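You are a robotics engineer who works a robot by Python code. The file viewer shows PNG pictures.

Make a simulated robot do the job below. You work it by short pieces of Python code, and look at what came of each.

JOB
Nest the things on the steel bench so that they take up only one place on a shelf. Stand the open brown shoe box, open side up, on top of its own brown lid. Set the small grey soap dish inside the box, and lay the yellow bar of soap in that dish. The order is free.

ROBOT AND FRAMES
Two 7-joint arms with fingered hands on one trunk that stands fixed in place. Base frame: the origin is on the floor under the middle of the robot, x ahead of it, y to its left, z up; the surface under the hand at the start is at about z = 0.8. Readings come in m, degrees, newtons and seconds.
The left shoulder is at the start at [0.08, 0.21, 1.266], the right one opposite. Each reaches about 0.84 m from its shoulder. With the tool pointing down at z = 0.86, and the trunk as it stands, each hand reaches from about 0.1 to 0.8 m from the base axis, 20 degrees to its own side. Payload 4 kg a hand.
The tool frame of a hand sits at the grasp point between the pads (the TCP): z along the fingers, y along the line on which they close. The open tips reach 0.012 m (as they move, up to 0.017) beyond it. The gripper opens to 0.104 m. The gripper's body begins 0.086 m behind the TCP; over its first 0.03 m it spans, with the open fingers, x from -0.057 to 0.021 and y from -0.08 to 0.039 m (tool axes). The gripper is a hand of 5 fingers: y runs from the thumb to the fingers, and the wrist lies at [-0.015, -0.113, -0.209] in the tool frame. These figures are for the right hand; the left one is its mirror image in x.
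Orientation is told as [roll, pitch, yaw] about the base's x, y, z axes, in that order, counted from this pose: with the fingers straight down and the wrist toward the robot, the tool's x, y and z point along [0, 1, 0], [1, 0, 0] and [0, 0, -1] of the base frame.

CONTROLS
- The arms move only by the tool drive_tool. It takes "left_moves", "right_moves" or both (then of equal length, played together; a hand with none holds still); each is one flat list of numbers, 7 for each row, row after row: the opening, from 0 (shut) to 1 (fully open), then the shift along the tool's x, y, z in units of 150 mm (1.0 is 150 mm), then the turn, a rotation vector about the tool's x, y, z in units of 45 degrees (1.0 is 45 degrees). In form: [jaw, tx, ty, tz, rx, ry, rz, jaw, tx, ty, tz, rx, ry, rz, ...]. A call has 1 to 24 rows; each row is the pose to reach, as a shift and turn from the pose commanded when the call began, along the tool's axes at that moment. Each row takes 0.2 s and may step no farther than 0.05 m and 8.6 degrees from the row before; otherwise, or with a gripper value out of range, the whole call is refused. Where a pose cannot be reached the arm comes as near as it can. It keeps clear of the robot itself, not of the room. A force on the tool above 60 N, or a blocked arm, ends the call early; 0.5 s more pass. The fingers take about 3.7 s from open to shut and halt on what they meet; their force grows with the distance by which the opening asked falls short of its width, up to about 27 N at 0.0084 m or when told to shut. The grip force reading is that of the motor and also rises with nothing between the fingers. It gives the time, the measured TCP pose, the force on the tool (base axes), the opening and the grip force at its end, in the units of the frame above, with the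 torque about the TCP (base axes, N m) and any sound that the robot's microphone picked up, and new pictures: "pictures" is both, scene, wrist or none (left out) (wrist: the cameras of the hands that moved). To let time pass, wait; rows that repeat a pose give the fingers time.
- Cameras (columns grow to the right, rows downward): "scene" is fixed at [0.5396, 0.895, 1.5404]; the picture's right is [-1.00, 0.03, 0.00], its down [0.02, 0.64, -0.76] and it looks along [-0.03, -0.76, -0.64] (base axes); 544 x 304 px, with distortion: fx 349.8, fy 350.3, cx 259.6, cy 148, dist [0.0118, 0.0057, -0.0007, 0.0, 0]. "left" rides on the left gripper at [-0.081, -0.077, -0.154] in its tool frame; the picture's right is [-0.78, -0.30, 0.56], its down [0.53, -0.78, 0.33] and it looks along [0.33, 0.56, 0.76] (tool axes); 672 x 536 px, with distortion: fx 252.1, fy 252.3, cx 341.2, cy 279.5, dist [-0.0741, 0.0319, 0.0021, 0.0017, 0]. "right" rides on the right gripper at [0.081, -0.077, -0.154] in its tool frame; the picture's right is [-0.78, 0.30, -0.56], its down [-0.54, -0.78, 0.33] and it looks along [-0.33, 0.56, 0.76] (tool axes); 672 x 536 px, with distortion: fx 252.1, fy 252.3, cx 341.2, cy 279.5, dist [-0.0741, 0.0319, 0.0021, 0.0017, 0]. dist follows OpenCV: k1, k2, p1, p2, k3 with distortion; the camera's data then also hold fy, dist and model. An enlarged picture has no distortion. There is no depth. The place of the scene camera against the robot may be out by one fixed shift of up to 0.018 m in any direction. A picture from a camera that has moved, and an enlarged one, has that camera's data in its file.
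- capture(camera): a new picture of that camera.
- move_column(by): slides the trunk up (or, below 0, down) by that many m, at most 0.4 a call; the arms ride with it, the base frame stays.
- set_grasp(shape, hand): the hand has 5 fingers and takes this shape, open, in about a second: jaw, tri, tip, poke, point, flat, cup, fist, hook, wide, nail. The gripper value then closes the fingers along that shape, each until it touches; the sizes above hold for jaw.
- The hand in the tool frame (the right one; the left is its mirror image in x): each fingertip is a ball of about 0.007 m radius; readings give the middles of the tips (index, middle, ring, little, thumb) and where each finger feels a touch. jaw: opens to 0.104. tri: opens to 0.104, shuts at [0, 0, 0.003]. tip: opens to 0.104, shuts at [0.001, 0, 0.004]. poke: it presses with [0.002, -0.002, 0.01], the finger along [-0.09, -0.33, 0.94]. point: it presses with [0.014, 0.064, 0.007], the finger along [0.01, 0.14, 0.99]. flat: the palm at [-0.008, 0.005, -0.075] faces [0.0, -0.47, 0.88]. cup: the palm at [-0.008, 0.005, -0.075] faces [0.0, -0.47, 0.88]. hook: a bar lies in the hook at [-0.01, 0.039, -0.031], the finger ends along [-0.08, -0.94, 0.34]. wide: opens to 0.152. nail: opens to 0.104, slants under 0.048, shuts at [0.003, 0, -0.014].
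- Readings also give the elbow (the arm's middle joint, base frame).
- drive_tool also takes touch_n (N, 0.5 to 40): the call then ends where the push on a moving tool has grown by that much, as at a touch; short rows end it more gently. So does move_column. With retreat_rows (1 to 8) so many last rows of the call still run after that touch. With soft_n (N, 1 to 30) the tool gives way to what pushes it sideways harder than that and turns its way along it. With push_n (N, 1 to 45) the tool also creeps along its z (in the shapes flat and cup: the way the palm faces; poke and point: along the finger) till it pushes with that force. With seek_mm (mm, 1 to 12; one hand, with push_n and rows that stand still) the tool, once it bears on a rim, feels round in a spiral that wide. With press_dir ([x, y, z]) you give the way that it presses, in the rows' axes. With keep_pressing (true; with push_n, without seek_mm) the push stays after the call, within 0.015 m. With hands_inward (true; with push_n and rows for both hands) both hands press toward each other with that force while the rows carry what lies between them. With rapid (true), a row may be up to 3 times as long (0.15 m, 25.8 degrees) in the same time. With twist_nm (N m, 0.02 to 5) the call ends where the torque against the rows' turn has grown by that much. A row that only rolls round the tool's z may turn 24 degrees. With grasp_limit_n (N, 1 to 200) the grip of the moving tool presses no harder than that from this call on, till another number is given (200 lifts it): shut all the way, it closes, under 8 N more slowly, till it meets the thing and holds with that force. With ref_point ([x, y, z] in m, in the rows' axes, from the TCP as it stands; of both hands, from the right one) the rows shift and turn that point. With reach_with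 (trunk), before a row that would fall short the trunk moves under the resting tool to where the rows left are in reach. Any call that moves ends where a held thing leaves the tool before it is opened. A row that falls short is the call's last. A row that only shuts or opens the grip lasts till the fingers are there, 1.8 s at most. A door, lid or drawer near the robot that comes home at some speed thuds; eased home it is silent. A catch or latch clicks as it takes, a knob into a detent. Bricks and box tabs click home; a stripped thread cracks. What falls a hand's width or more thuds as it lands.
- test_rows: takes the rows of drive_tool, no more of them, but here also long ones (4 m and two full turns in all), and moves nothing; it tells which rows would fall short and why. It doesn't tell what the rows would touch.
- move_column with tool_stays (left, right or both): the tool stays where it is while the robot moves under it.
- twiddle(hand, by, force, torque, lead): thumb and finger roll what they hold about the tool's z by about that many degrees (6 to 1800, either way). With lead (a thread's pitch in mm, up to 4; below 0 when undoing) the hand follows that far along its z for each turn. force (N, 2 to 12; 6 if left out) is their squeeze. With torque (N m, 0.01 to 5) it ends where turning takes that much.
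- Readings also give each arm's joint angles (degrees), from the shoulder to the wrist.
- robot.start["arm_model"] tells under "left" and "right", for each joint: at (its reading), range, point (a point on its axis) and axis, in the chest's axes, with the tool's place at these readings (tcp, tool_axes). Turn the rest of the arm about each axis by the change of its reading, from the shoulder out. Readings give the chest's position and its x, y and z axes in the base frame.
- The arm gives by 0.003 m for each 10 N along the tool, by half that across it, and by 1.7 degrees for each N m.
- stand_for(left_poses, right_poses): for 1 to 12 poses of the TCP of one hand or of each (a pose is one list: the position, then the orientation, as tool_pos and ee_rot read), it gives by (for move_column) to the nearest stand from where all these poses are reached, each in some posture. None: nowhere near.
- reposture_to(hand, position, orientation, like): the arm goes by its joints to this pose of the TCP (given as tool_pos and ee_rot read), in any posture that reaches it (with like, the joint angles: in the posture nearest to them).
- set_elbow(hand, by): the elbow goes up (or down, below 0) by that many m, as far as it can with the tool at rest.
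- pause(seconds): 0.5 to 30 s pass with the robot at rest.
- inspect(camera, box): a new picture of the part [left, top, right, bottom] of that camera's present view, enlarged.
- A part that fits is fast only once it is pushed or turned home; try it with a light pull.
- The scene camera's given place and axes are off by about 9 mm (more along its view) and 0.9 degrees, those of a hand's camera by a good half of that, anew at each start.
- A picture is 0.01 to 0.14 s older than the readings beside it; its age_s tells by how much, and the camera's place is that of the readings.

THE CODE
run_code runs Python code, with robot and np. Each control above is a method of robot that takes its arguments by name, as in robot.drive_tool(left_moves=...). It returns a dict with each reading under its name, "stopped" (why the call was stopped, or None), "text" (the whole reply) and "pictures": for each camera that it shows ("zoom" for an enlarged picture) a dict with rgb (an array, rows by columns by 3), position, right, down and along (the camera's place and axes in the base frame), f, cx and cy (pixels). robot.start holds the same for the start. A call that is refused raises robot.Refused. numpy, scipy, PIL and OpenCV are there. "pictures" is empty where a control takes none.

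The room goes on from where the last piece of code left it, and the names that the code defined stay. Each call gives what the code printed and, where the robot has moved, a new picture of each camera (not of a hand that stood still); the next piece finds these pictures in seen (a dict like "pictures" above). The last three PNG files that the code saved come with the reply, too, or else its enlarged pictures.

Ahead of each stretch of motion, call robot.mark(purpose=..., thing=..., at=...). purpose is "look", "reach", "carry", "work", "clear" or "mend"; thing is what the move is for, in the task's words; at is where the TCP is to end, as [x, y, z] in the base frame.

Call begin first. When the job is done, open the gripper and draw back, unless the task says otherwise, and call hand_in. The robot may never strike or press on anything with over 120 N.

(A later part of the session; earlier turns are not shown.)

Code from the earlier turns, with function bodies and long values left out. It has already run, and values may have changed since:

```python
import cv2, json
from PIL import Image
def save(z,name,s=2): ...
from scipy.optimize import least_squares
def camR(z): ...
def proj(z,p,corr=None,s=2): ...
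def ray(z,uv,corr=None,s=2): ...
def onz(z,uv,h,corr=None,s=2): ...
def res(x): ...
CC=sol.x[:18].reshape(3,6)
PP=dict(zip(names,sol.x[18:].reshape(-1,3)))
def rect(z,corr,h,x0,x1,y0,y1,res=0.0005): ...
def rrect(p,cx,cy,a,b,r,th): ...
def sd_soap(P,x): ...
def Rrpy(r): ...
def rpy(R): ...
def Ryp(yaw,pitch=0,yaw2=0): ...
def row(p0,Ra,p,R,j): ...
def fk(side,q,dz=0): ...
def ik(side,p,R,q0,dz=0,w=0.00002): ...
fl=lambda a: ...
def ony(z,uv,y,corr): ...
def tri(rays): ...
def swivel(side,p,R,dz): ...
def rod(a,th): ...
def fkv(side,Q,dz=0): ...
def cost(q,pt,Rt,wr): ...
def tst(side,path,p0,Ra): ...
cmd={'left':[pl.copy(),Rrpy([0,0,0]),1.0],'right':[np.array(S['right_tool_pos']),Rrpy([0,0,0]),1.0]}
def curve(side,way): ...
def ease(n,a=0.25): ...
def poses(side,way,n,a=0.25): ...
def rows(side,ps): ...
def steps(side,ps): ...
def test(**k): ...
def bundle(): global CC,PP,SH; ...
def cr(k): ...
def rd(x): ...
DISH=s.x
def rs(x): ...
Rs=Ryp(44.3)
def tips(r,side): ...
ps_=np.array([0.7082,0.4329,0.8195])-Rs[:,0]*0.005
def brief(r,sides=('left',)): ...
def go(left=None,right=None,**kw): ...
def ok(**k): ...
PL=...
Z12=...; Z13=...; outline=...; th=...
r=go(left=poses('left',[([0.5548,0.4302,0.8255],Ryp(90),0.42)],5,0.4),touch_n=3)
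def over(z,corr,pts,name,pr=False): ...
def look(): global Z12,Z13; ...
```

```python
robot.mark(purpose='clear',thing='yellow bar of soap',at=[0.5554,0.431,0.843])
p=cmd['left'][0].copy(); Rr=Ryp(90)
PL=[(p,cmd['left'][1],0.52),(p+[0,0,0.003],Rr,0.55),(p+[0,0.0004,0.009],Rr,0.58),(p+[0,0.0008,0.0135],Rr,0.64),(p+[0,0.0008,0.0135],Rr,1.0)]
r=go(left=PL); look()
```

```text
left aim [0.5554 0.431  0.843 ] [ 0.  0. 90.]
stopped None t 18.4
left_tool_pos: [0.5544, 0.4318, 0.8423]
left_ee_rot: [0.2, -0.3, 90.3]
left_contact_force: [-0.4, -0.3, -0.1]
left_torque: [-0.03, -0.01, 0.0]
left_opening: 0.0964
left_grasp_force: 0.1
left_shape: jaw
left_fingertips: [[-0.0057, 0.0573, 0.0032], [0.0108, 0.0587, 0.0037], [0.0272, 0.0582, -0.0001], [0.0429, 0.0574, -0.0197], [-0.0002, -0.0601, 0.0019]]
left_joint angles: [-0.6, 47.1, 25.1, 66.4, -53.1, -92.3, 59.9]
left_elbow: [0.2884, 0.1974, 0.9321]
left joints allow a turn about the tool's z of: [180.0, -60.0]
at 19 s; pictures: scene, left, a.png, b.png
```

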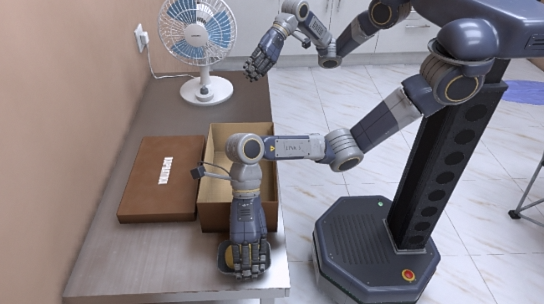

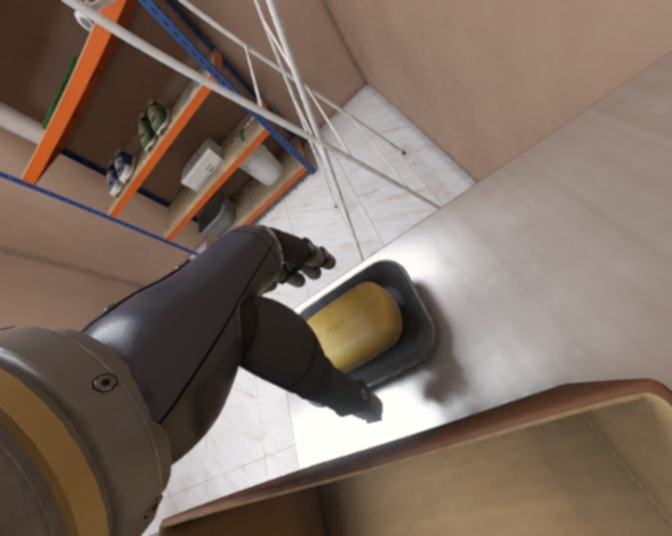

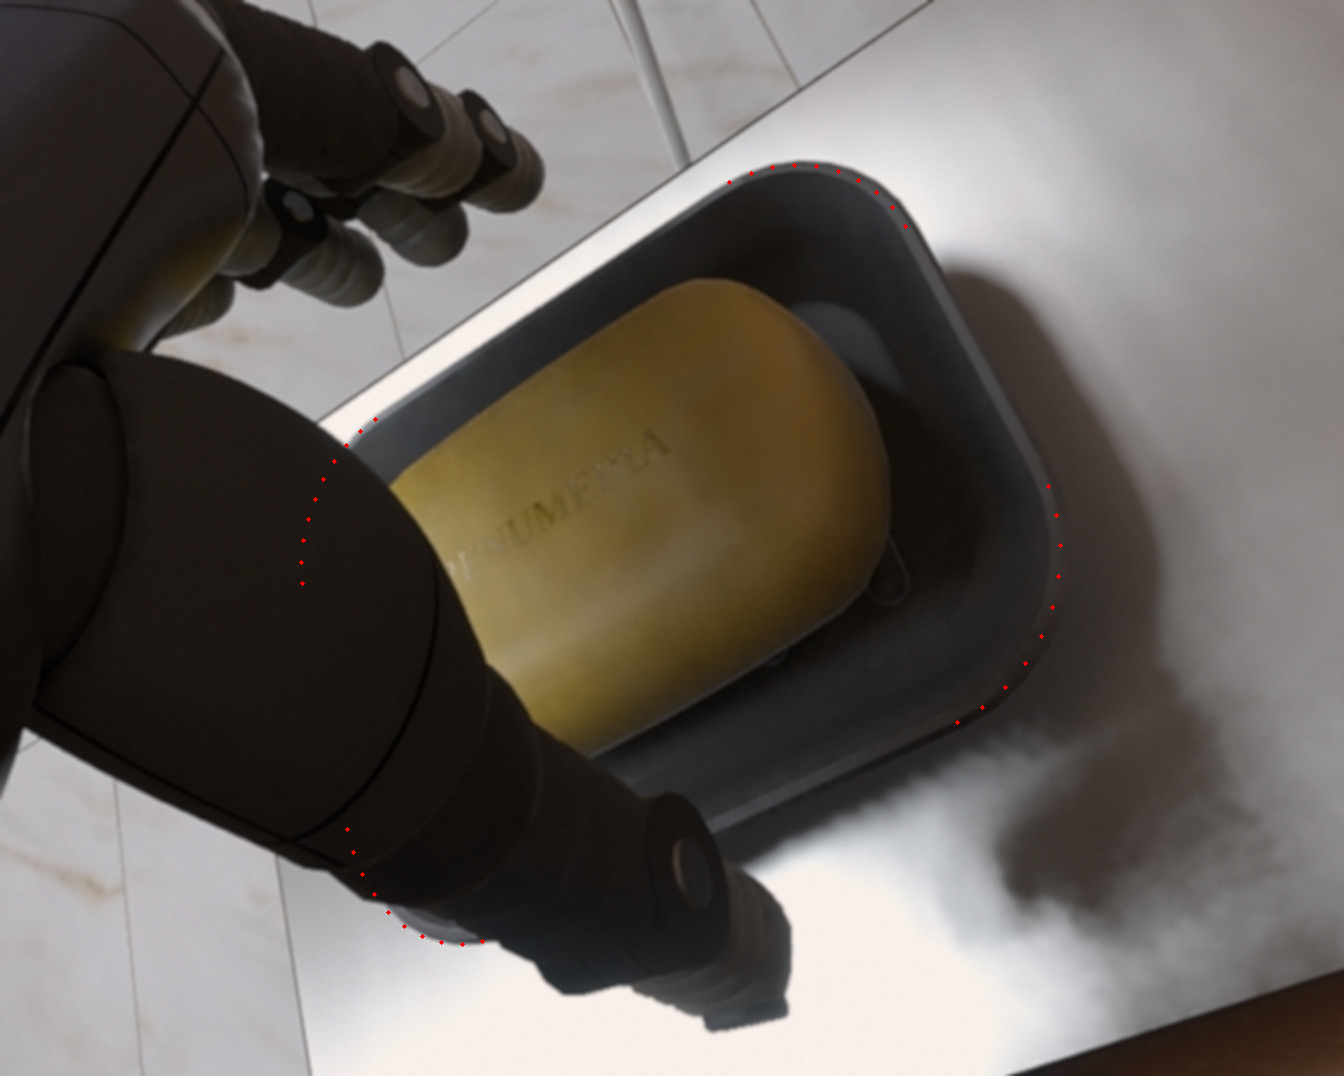

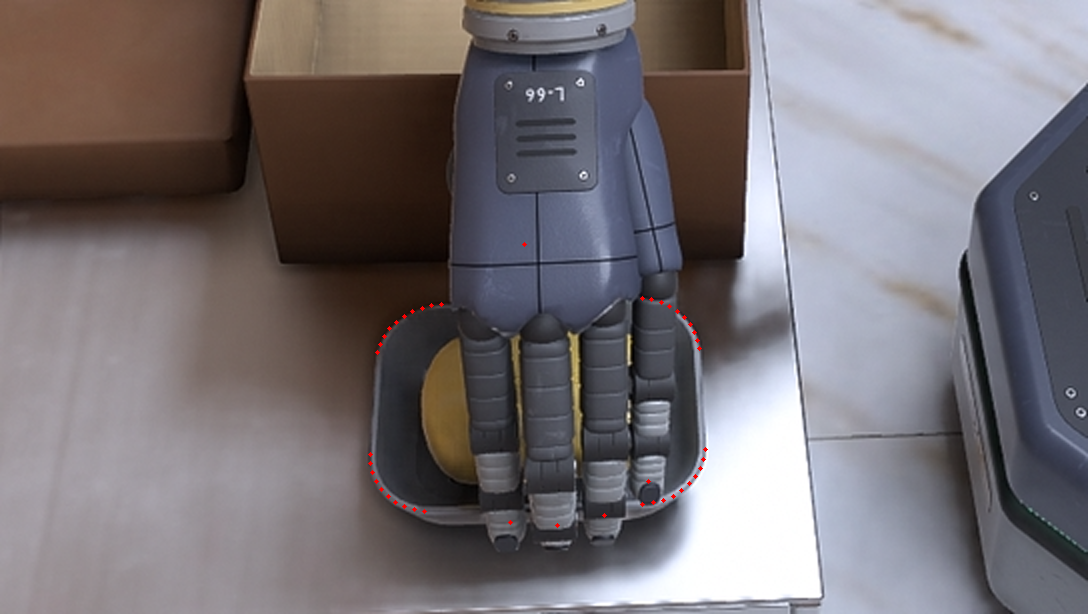

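```python
pd=np.array([0.5545,0.4310,0.818])
robot.mark(purpose='reach',thing='small grey soap dish',at=fl(pd))
cmd['left'][0]=np.array([0.5548,0.4315,0.8426])
r=go(left=poses('left',[(pd,Rr,1.0)],4,0.4),touch_n=4)
if not r['stopped']:
    r=go(left=[(pd,Rr,0.74)],grasp_limit_n=12)
look()
```

```text
left aim [0.5545 0.431  0.818 ] [ 0.  0. 90.]
stopped None t 20.7
left_tool_pos: [0.5531, 0.4303, 0.8185]
left_ee_rot: [0.2, -0.3, 90.3]
left_contact_force: [1.2, -0.9, -0.1]
left_torque: [0.02, 0.02, 0.0]
left_opening: 0.0964
left_grasp_force: 0.0
left_shape: jaw
left_fingertips: [[-0.0057, 0.0573, 0.0032], [0.0108, 0.0587, 0.0037], [0.0272, 0.0582, -0.0001], [0.0429, 0.0574, -0.0197], [-0.0002, -0.0601, 0.0019]]
left_joint angles: [-0.7, 45.2, 25.4, 64.6, -52.5, -89.6, 62.4]
left_elbow: [0.2812, 0.2001, 0.9259]
left joints allow a turn about the tool's z of: [170.0, -60.0]
left aim [0.5545 0.431  0.818 ] [ 0.  0. 90.]
stopped None t 22.1
left_tool_pos: [0.553, 0.4303, 0.8181]
left_ee_rot: [0.2, -0.2, 90.3]
left_contact_force: [-0.9, 0.0, 0.3]
left_mean force: [-0.2, -0.13, -0.02]
left_torque: [0.04, 0.01, -0.01]
left_opening: 0.0839
left_grasp_force: 12.4
left_shape: jaw
left_fingertips: [[-0.0061, 0.0494, 0.0033], [0.0113, 0.0486, 0.0042], [0.0269, 0.0501, 0.0003], [0.0429, 0.0462, -0.0137], [-0.0009, -0.0479, 0.0027]]
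left_touch: [[-0.0074, 0.0454, -0.0055], [0.0112, 0.043, 0.0019], [0.0277, 0.0449, -0.0032], -, [0.0, -0.044, -0.0073]]
left_joint angles: [-0.7, 45.1, 25.4, 64.6, -52.4, -89.6, 62.5]
left_elbow: [0.2812, 0.2001, 0.9259]
left joints allow a turn about the tool's z of: [170.0, -60.0]
at 22 s; pictures: scene, left, a.png, b.png
```

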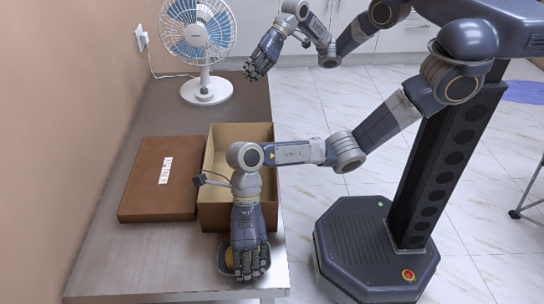

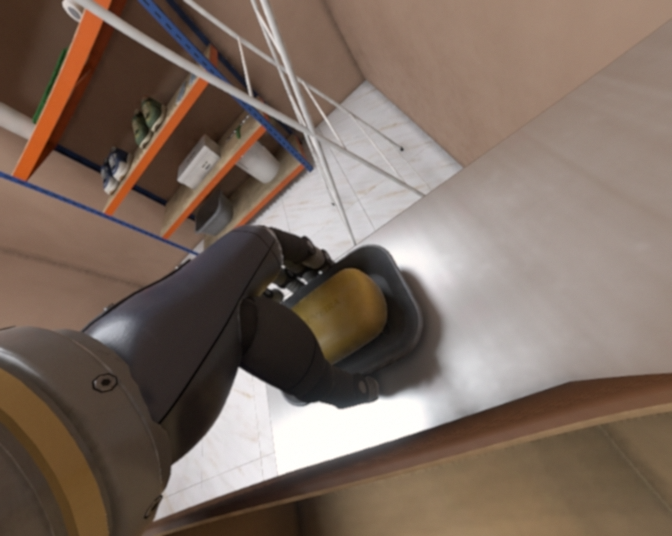

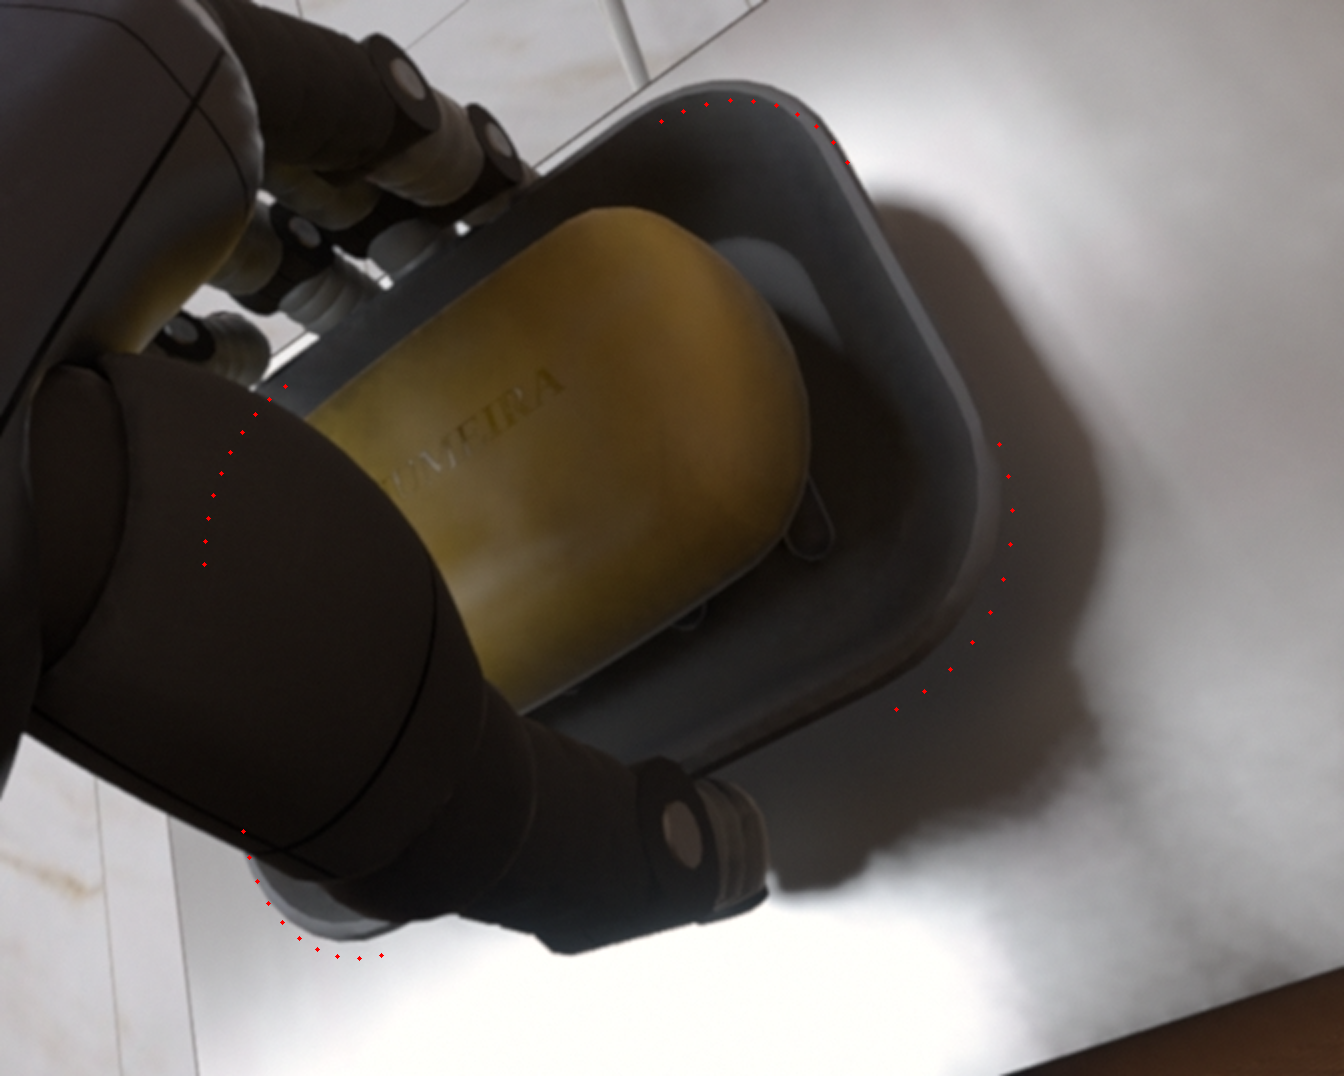

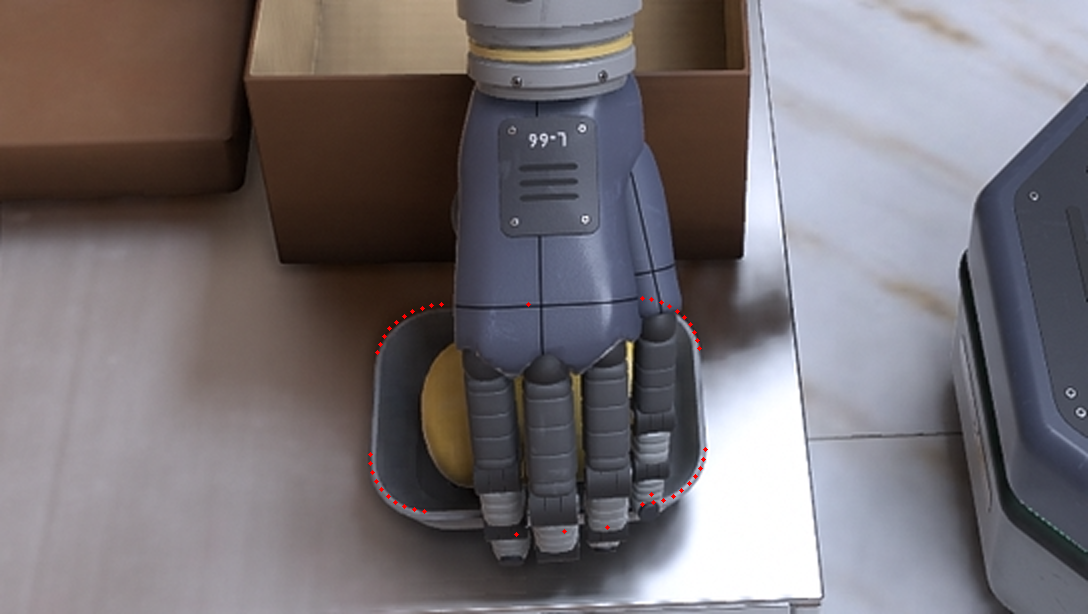

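```python
cmd['left'][0]=np.array([0.5535,0.4305,0.8182])
robot.mark(purpose='carry',thing='small grey soap dish',at=[0.560,0.208,0.822])
Rb=Ryp(88.3)
PL=poses('left',[([0.5535,0.432,0.895],Rr,0.74),([0.554,0.418,0.948],Rr,0.74),([0.556,0.345,0.96],Ryp(89.3),0.74),([0.559,0.255,0.952],Rb,0.74),([0.56,0.212,0.905],Rb,0.74),([0.56,0.208,0.836],Rb,0.74)],24,0.2)
if ok(left=PL):
    r=go(left=PL)
    Z12=robot.inspect(camera='left',box=[250,230,470,430])['pictures']['zoom']; over(Z12,CC[1],{},'a.png')
    Z13=robot.inspect(camera='scene',box=[160,110,320,240])['pictures']['zoom']; over(Z13,CC[0],PP,'b.png')
```

```text
{'left': (np.float64(0.026), np.float64(0.3))} every row is in reach
left aim [0.56  0.208 0.836] [ 0.   0.  88.3]
stopped stopped in row 7 (left hand): the held thing left the tool; the commanded pose is now the measured one t 23.8
left_tool_pos: [0.5531, 0.4307, 0.9078]
left_ee_rot: [0.2, -0.4, 90.5]
left_contact_force: [-0.4, -0.4, 0.3]
left_torque: [-0.01, 0.01, 0.0]
left_opening: 0.0769
left_grasp_force: 0.1
left_shape: jaw
left_fingertips: [[-0.0063, 0.0449, 0.0038], [0.0111, 0.0455, 0.0038], [0.028, 0.0462, 0.0007], [0.0429, 0.0462, -0.0137], [-0.0003, -0.0449, 0.0037]]
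left_joint angles: [0.0, 53.2, 23.1, 69.4, -55.0, -99.3, 54.1]
left_elbow: [0.3089, 0.2009, 0.9553]
left joints allow a turn about the tool's z of: [180.0, -60.0]
stopped in row 7 (left hand): the held thing left the tool; the commanded pose is now the measured one
at 24 s; pictures: scene, left, a.png, b.png
```

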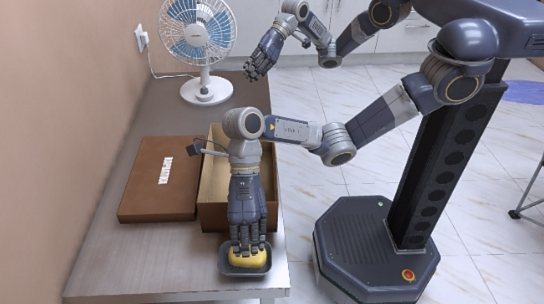

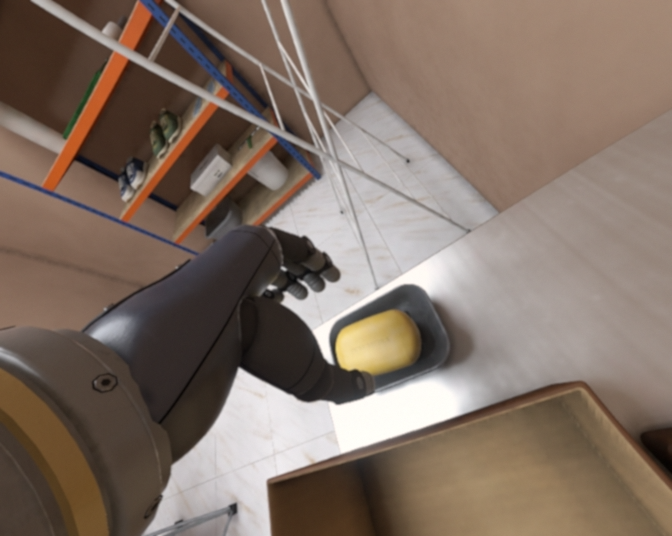

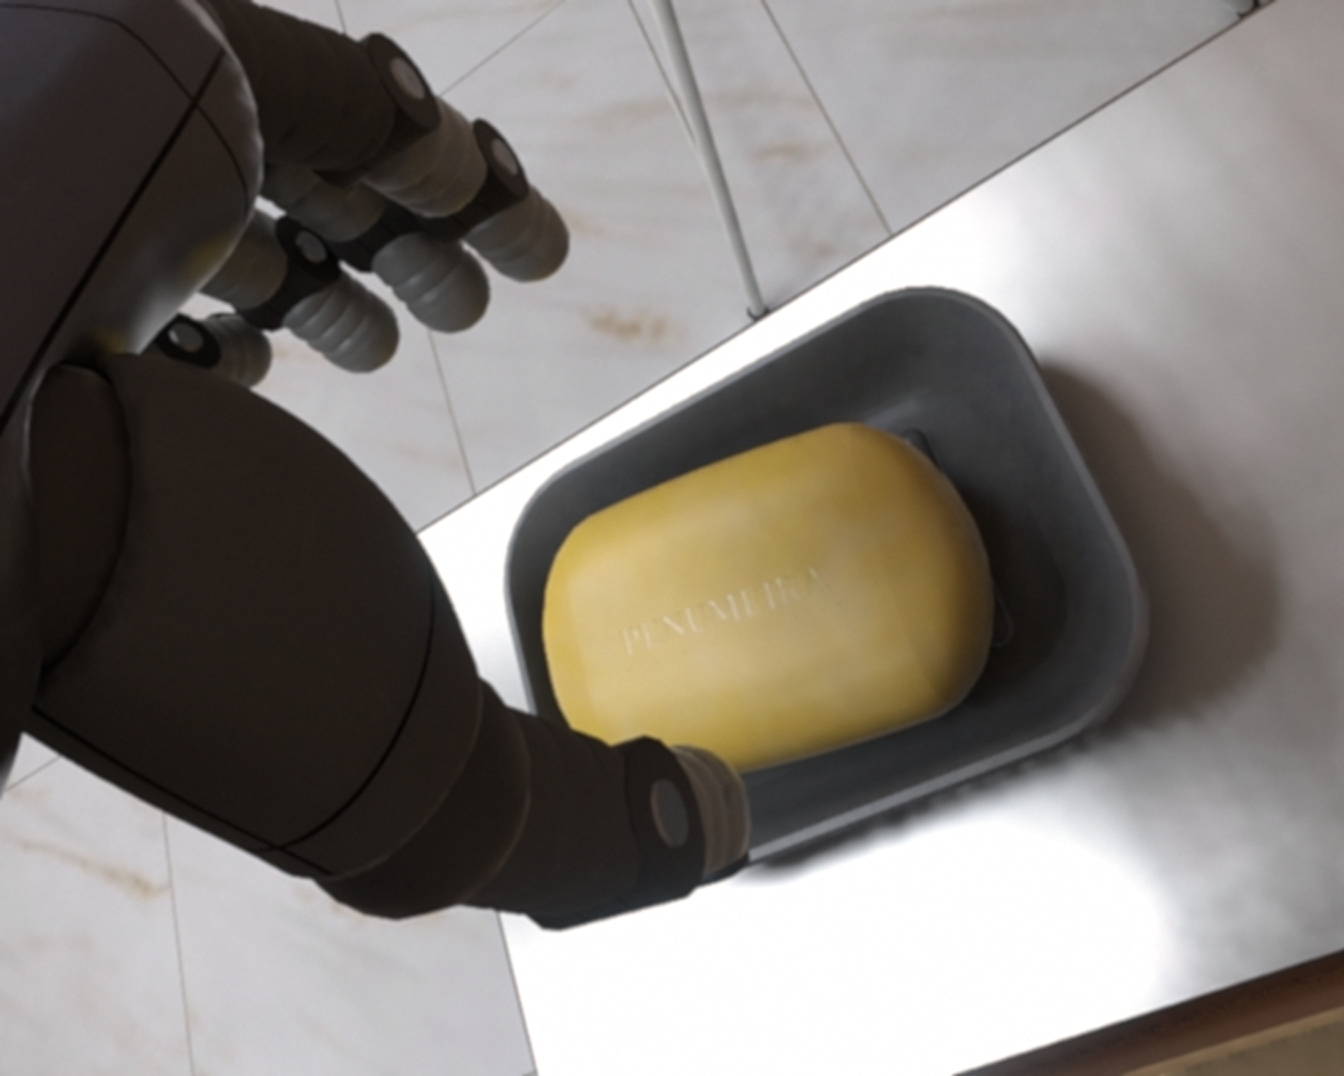

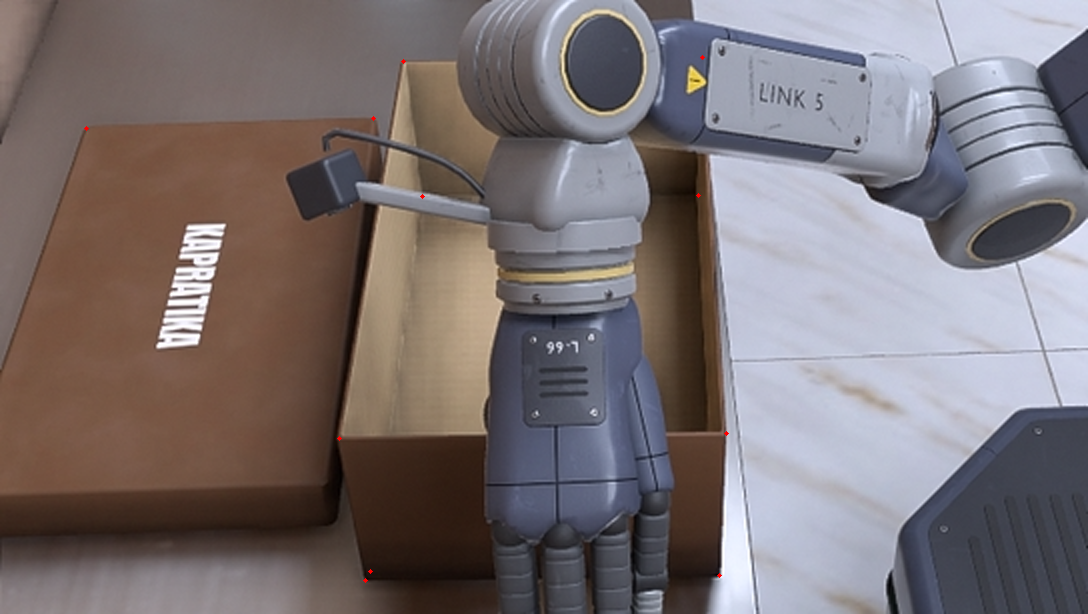

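```python
print(r['text'])
Z12=robot.inspect(camera='left',box=[250,230,470,430])['pictures']['zoom']; over(Z12,CC[1],{**outline(DISH,DISH[6]),**tips(r,'left')},'a.png')
Z13=robot.inspect(camera='scene',box=[198,232,290,284])['pictures']['zoom']; over(Z13,CC[0],outline(DISH,DISH[6]),'b.png')
Z14=robot.inspect(camera='right',box=[330,60,470,180])['pictures']['zoom']; over(Z14,CC[2],tips(r,'left'),'c.png')
```

```text
t: 23.8
left_tool_pos: [0.5531, 0.4307, 0.9078]
left_ee_rot: [0.2, -0.4, 90.5]
left_contact_force: [-0.4, -0.4, 0.3]
left_torque: [-0.01, 0.01, 0.0]
left_opening: 0.0769
left_grasp_force: 0.1
left_shape: jaw
left_fingertips: [[-0.0063, 0.0449, 0.0038], [0.0111, 0.0455, 0.0038], [0.028, 0.0462, 0.0007], [0.0429, 0.0462, -0.0137], [-0.0003, -0.0449, 0.0037]]
left_joint angles: [0.0, 53.2, 23.1, 69.4, -55.0, -99.3, 54.1]
left_elbow: [0.3089, 0.2009, 0.9553]
right_tool_pos: [0.5192, -0.1214, 0.9965]
right_ee_rot: [-47.8, -0.2, 90.0]
right_contact_force: [0.2, 0.1, -0.5]
right_torque: [-0.02, 0.01, -0.01]
right_opening: 0.0625
right_grasp_force: 0.1
right_shape: jaw
right_fingertips: [[0.0061, 0.0383, 0.0035], [-0.011, 0.0385, 0.0041], [-0.0271, 0.0381, 0.0001], [-0.0423, 0.0399, -0.0134], [0.0, -0.039, 0.0039]]
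right_joint angles: [46.0, 45.3, -51.5, 114.2, 59.1, -76.6, -68.8]
right_elbow: [0.2093, -0.367, 0.9277]
left joints allow a turn about the tool's z of: [180.0, -60.0]
trunk travel left (down, up): [-0.526, 0.314]
chest position: [0.0032, -0.0009, 1.1516]
chest axes: [[1.0, 0.0, -0.0028], [0.0, 1.0, 0.0002], [0.0028, -0.0002, 1.0]]
stopped in row 7 (left hand): the held thing left the tool; the commanded pose is now the measured one
at 24 s; pictures: a.png, b.png, c.png
```

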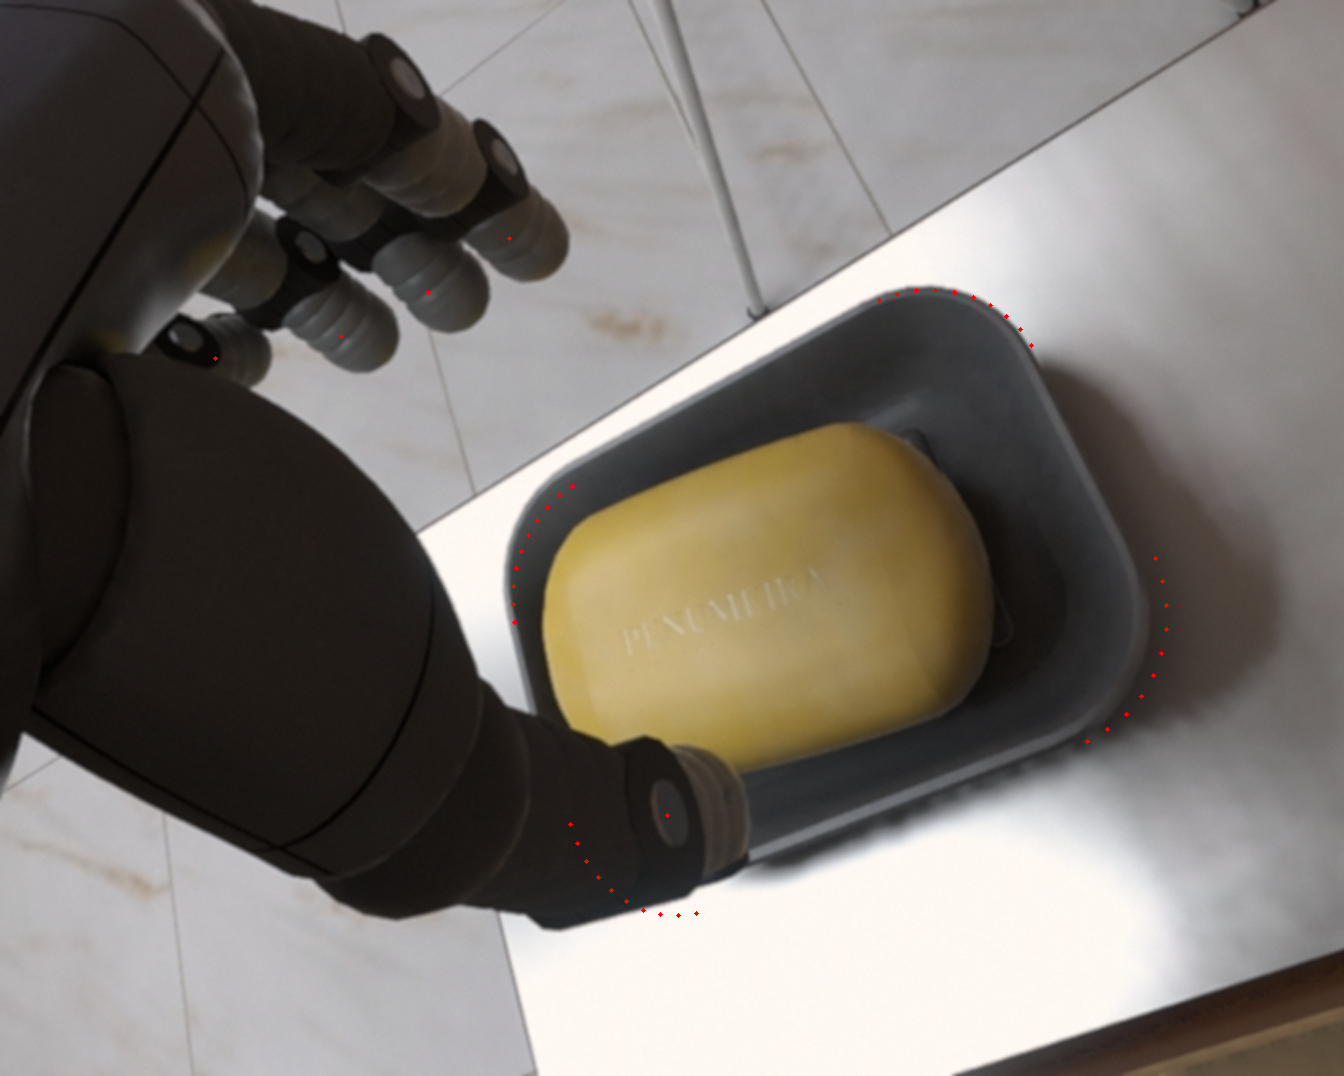

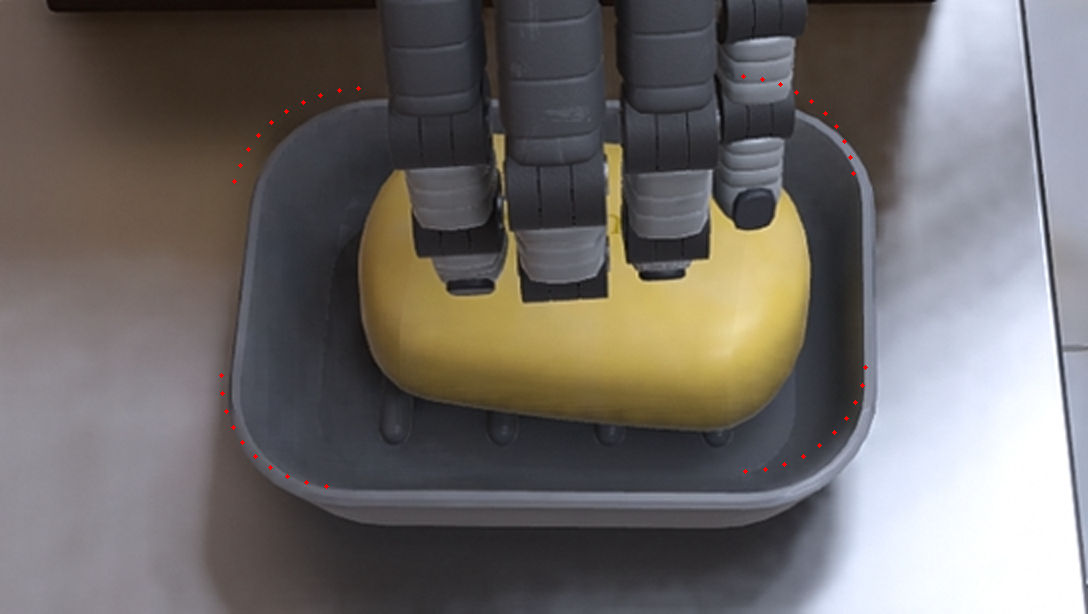

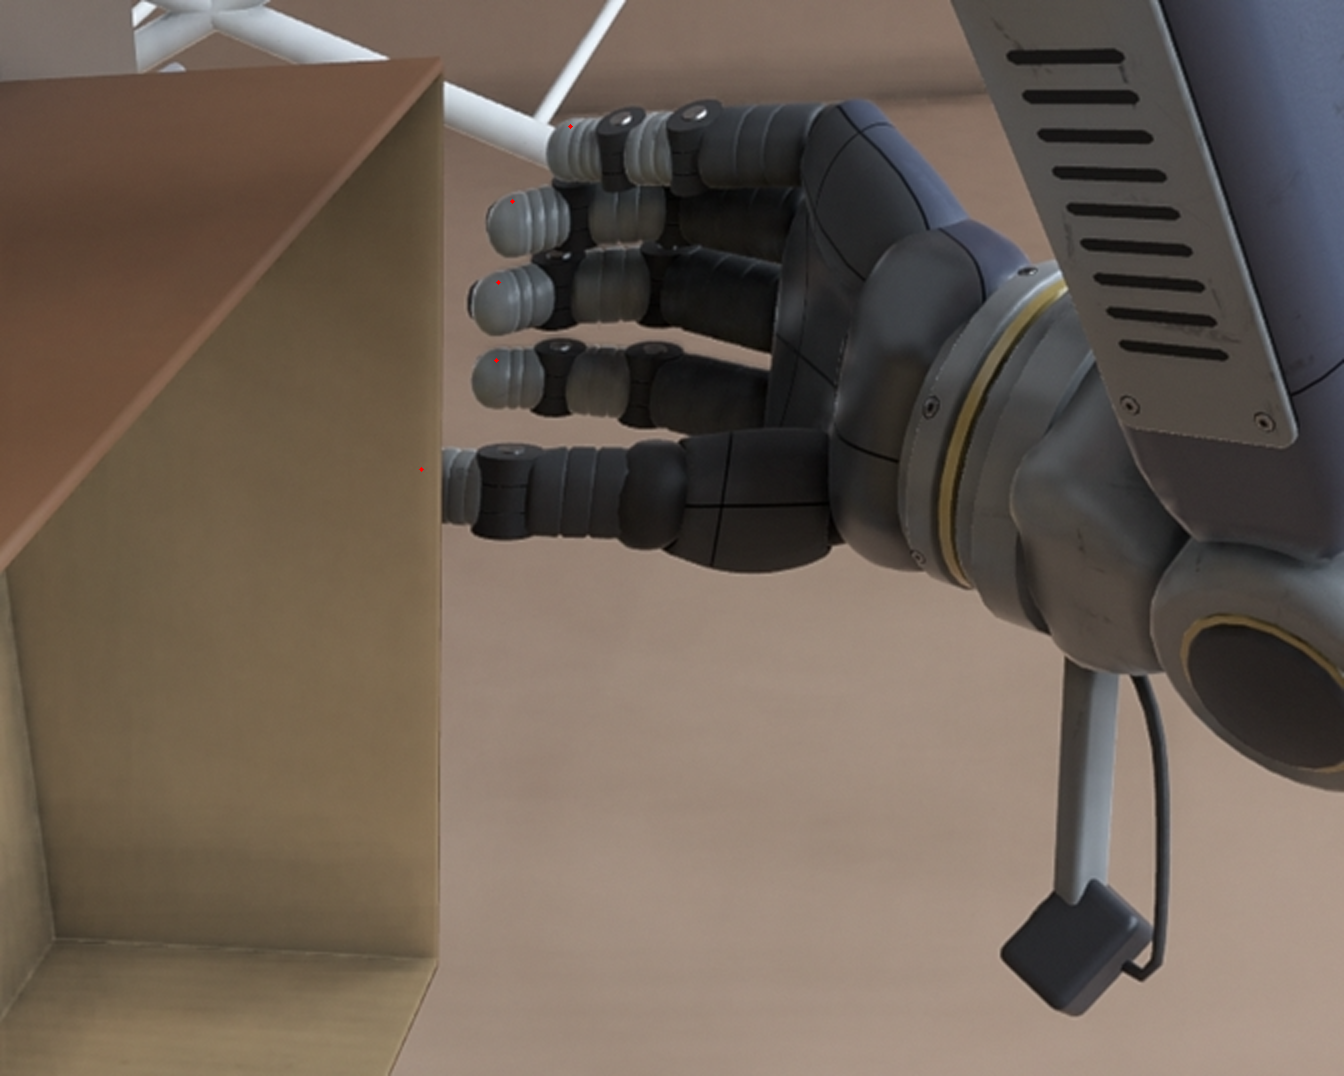

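```python
e12=[(930,286),(880,297),(720,384),(565,467),(522,510),(504,580),(515,660),(985,302),(1030,350),(1085,457),(1135,555),(1148,620),(1130,690),(1080,737),(910,803)]
e13=[(360,99),(300,124),(256,180),(240,290),(230,400),(250,458),(300,495),(370,505),(560,506),(740,507),(820,487),(865,440),(877,370),(874,210),(850,148),(810,110)]
def fitdish(L,x0,h=None):
    def f(x):
        p=np.array([onz(z,u,x[3] if h is None else h,c) for z,c,U in L for u in U])[:,:2]
        return rrect(p,x[0],x[1],*DISH[2:5],x[2])
    s=least_squares(f,x0); return s.x,np.degrees(s.x[2]),np.abs(s.fun).max()
x0=[0.55,0.43,0,0.8226]
print(fitdish([(Z12,CC[1],e12),(Z13,CC[0],e13)],x0)); print(fitdish([(Z12,CC[1],e12)],x0)); print(fitdish([(Z13,CC[0],e13)],x0,0.8226))
a=onz(Z12,(622,641),0.837,CC[1]); b=onz(Z12,(832,577),0.837,CC[1]); print('soap',(a+b)/2,np.degrees(np.arctan2(*(b-a)[1::-1])))
for pit in(0,-5,-8):
    Rg=Ryp(90,pit,-2)
    ok(left=[([0.552,0.433,0.8145],Rg,1),([0.552,0.433,0.95],Rg,1),([0.556,0.33,0.955],Rg,1),([0.56,0.24,0.95],Rg,1),([0.56,0.21,0.9],Rg,1),([0.56,0.21,0.818],Rg,1)])
```

```text
(array([ 0.548 ,  0.4339, -0.0528,  0.821 ]), np.float64(-3.0232445692140204), np.float64(0.0016162581258978223))
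(array([ 0.549 ,  0.4325, -0.0508,  0.8239]), np.float64(-2.9128541800586305), np.float64(0.000475475621540853))
(array([ 0.5476,  0.4351, -0.0474,  0.8226]), np.float64(-2.7173408166749957), np.float64(0.0013774015697103903))
soap [0.5421 0.4287 0.837 ] -10.452655143533788
{'left': (np.float64(0.135), np.float64(2.5))} every row is in reach
{'left': (np.float64(0.135), np.float64(5.4))} every row is in reach
{'left': (np.float64(0.135), np.float64(8.2))} every row is in reach
at 24 s; pictures: scene
```

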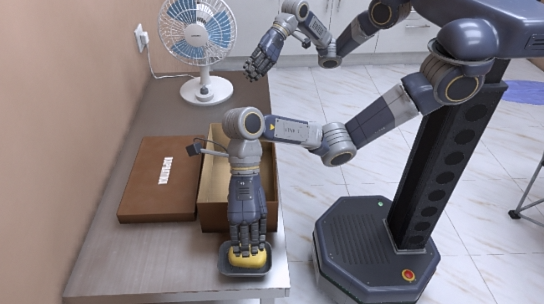

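```python
Rg=Ryp(90,-5,-2.9); pd=np.array([0.5465,0.4335,0.8135])
robot.mark(purpose='mend',thing='small grey soap dish',at=fl(pd))
PL=[(p,R,1.0) for p,R,j in poses('left',[(pd+[0,0,0.028],Rg,1.0)],7,0.4)]
r=go(left=PL)
cmd['left'][0]=0.3*cmd['left'][0]+0.7*np.array(r['left_tool_pos'])
r=go(left=poses('left',[(pd,Rg,1.0)],4,0.4),touch_n=4)
def outline(D,z):
    c,s=np.cos(D[5]),np.sin(D[5]); o={}
    for i,t in enumerate(th):
        a=np.sign(np.cos(t))*(D[2]-D[4])+D[4]*np.cos(t); b=np.sign(np.sin(t))*(D[3]-D[4])+D[4]*np.sin(t)
        o[f'o{i}']=np.array([D[0]+c*a-s*b,D[1]+s*a+c*b,z])
    return o
DISH[[0,1,5]]=[0.5482,0.434,-0.051]
look()
```

```text
left aim [0.5465 0.4335 0.8415] [ 5.   0.  87.1]
stopped None t 25.4
left_tool_pos: [0.5468, 0.4341, 0.8414]
left_ee_rot: [5.2, 0.1, 87.0]
left_contact_force: [0.0, -0.1, 0.0]
left_torque: [0.0, 0.02, -0.01]
left_opening: 0.0964
left_grasp_force: 0.1
left_shape: jaw
left_fingertips: [[-0.006, 0.0594, 0.0031], [0.0108, 0.0592, 0.0043], [0.0287, 0.0593, 0.0007], [0.0433, 0.057, -0.0192], [0.0004, -0.0604, 0.0008]]
left_joint angles: [0.7, 47.8, 23.6, 64.9, -53.0, -94.0, 54.8]
left_elbow: [0.2907, 0.2057, 0.935]
left joints allow a turn about the tool's z of: [170.0, -60.0]
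left aim [0.5465 0.4335 0.8135] [ 5.   0.  87.1]
stopped None t 27.1
left_tool_pos: [0.5474, 0.4326, 0.8135]
left_ee_rot: [5.1, 0.1, 87.0]
left_contact_force: [-0.3, -0.3, 1.4]
left_torque: [0.0, 0.02, 0.01]
left_opening: 0.0966
left_grasp_force: 0.1
left_shape: jaw
left_fingertips: [[-0.006, 0.0594, 0.0031], [0.0108, 0.0592, 0.0043], [0.0287, 0.0593, 0.0007], [0.0433, 0.057, -0.0192], [0.0004, -0.0604, 0.0008]]
left_touch: [[-0.0073, 0.047, -0.0123], -, -, -, -]
left_joint angles: [0.7, 45.6, 23.9, 62.7, -52.3, -90.8, 57.8]
left_elbow: [0.2841, 0.2022, 0.9283]
left joints allow a turn about the tool's z of: [160.0, -50.0]
at 28 s; pictures: scene, left, a.png, b.png
```

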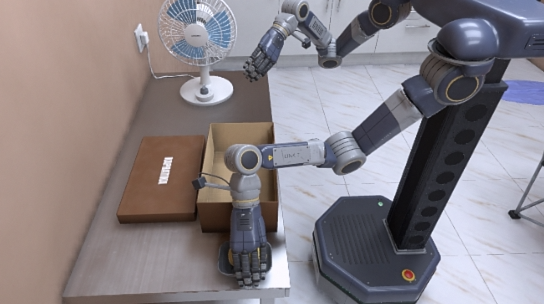

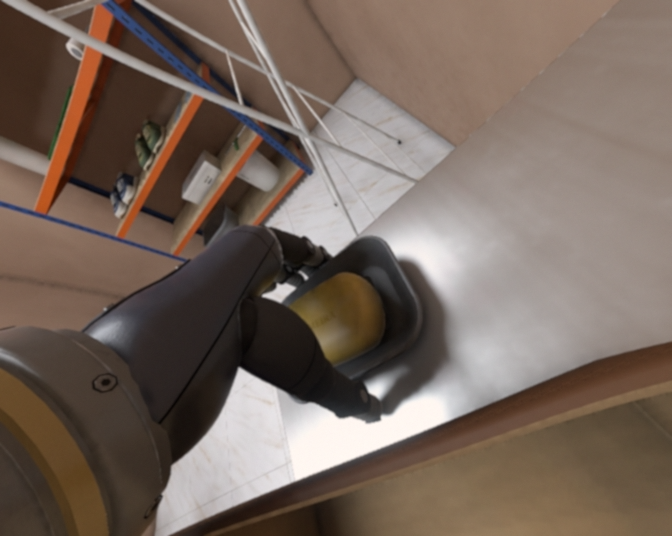

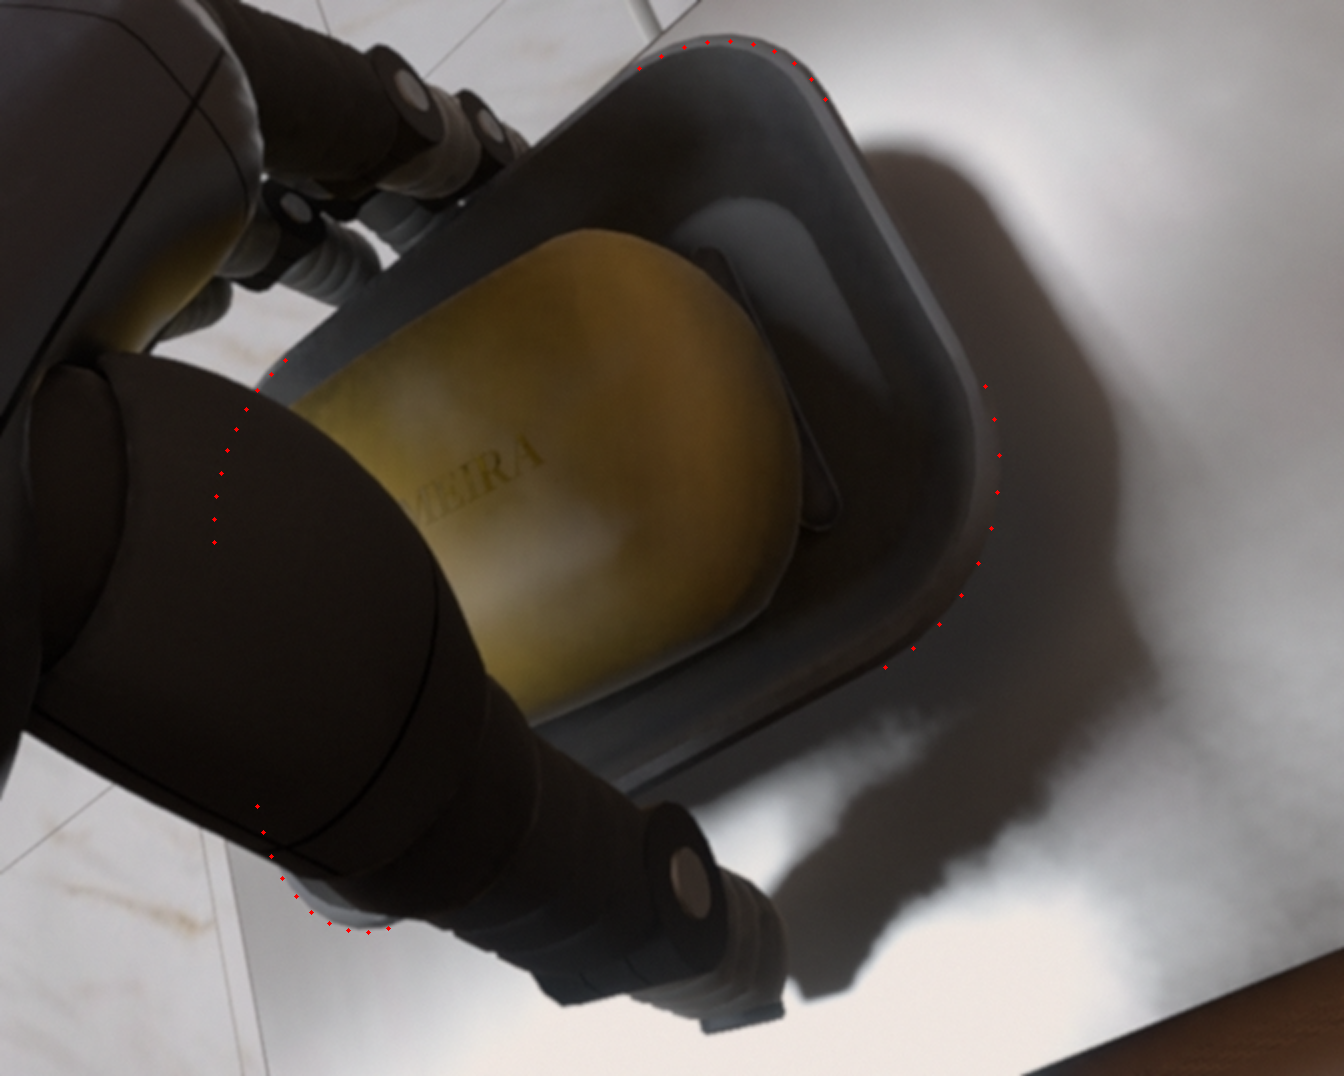

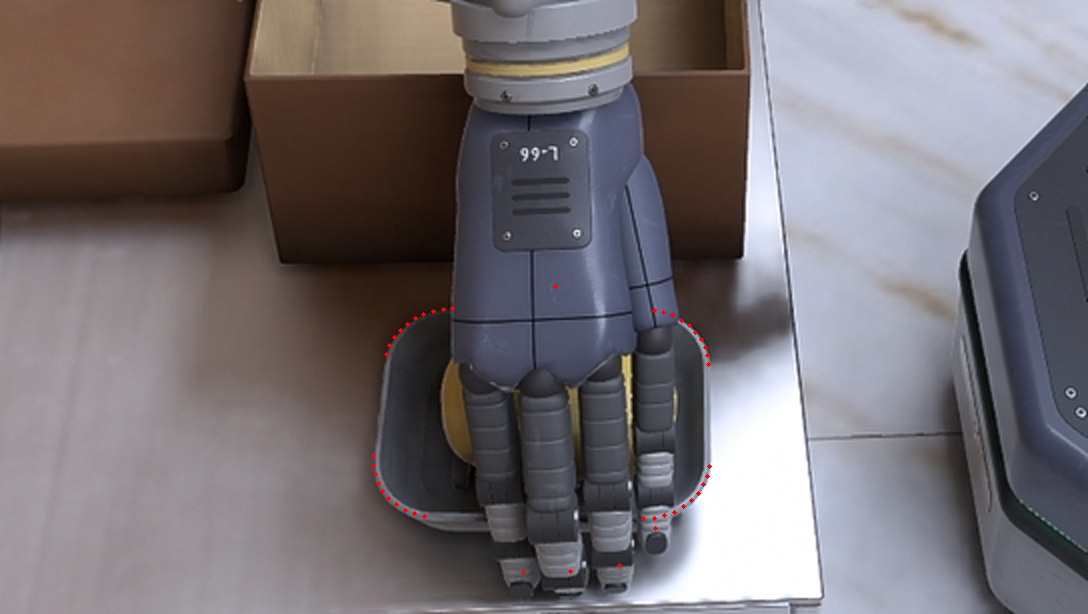

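```python
r=go(left=[(pd,Rg,0.68)],grasp_limit_n=22)
Zg=robot.inspect(camera='left',box=[250,230,470,430])['pictures']['zoom']; over(Zg,CC[1],outline(DISH,DISH[6]),'c.png')
if not r['stopped']:
    r=go(left=[(pd+[0,0,d],Rg,0.68) for d in(0.0015,0.004,0.007,0.009,0.009,0.009)])
look()
```

```text
left aim [0.5465 0.4335 0.8135] [ 5.   0.  87.1]
stopped None t 31.0
left_tool_pos: [0.5476, 0.4323, 0.813]
left_ee_rot: [4.9, 0.0, 86.9]
left_contact_force: [0.6, 0.1, 0.4]
left_mean force: [-0.13, 0.06, -0.14]
left_torque: [0.11, -0.07, -0.02]
left_opening: 0.0793
left_grasp_force: 21.5
left_shape: jaw
left_fingertips: [[-0.0067, 0.0484, 0.0033], [0.0105, 0.047, 0.0039], [0.0286, 0.0495, 0.0004], [0.0419, 0.045, -0.013], [-0.0003, -0.0463, 0.0028]]
left_touch: [[-0.0065, 0.0468, -0.0124], [0.0107, 0.0419, 0.0027], [0.028, 0.045, -0.0031], [0.0407, 0.0435, -0.0071], [-0.0004, -0.0418, -0.0115]]
left_joint angles: [0.7, 45.5, 23.9, 62.8, -52.2, -90.8, 57.8]
left_elbow: [0.2805, 0.2039, 0.9281]
left joints allow a turn about the tool's z of: [160.0, -50.0]
left aim [0.5465 0.4335 0.8225] [ 5.   0.  87.1]
stopped None t 32.7
left_tool_pos: [0.5474, 0.434, 0.8232]
left_ee_rot: [5.0, 0.1, 86.9]
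left_contact_force: [0.1, 0.0, -2.6]
left_mean force: [-0.04, 0.21, -2.51]
left_torque: [-0.02, -0.02, -0.02]
left_opening: 0.076
left_grasp_force: 18.8
left_shape: jaw
left_fingertips: [[-0.0058, 0.0477, 0.0027], [0.0105, 0.047, 0.0039], [0.0284, 0.0476, -0.001], [0.0419, 0.045, -0.013], [0.0015, -0.0457, 0.0033]]
left_touch: [[-0.0064, 0.0461, -0.0118], [0.0111, 0.0415, 0.0017], [0.0278, 0.0435, -0.0034], [0.0406, 0.044, -0.0083], [0.0002, -0.0438, -0.0121]]
left_joint angles: [0.8, 46.2, 23.8, 63.6, -52.4, -91.9, 56.7]
left_elbow: [0.2818, 0.204, 0.9293]
left joints allow a turn about the tool's z of: [160.0, -50.0]
at 33 s; pictures: scene, left, c.png, a.png, b.png
```

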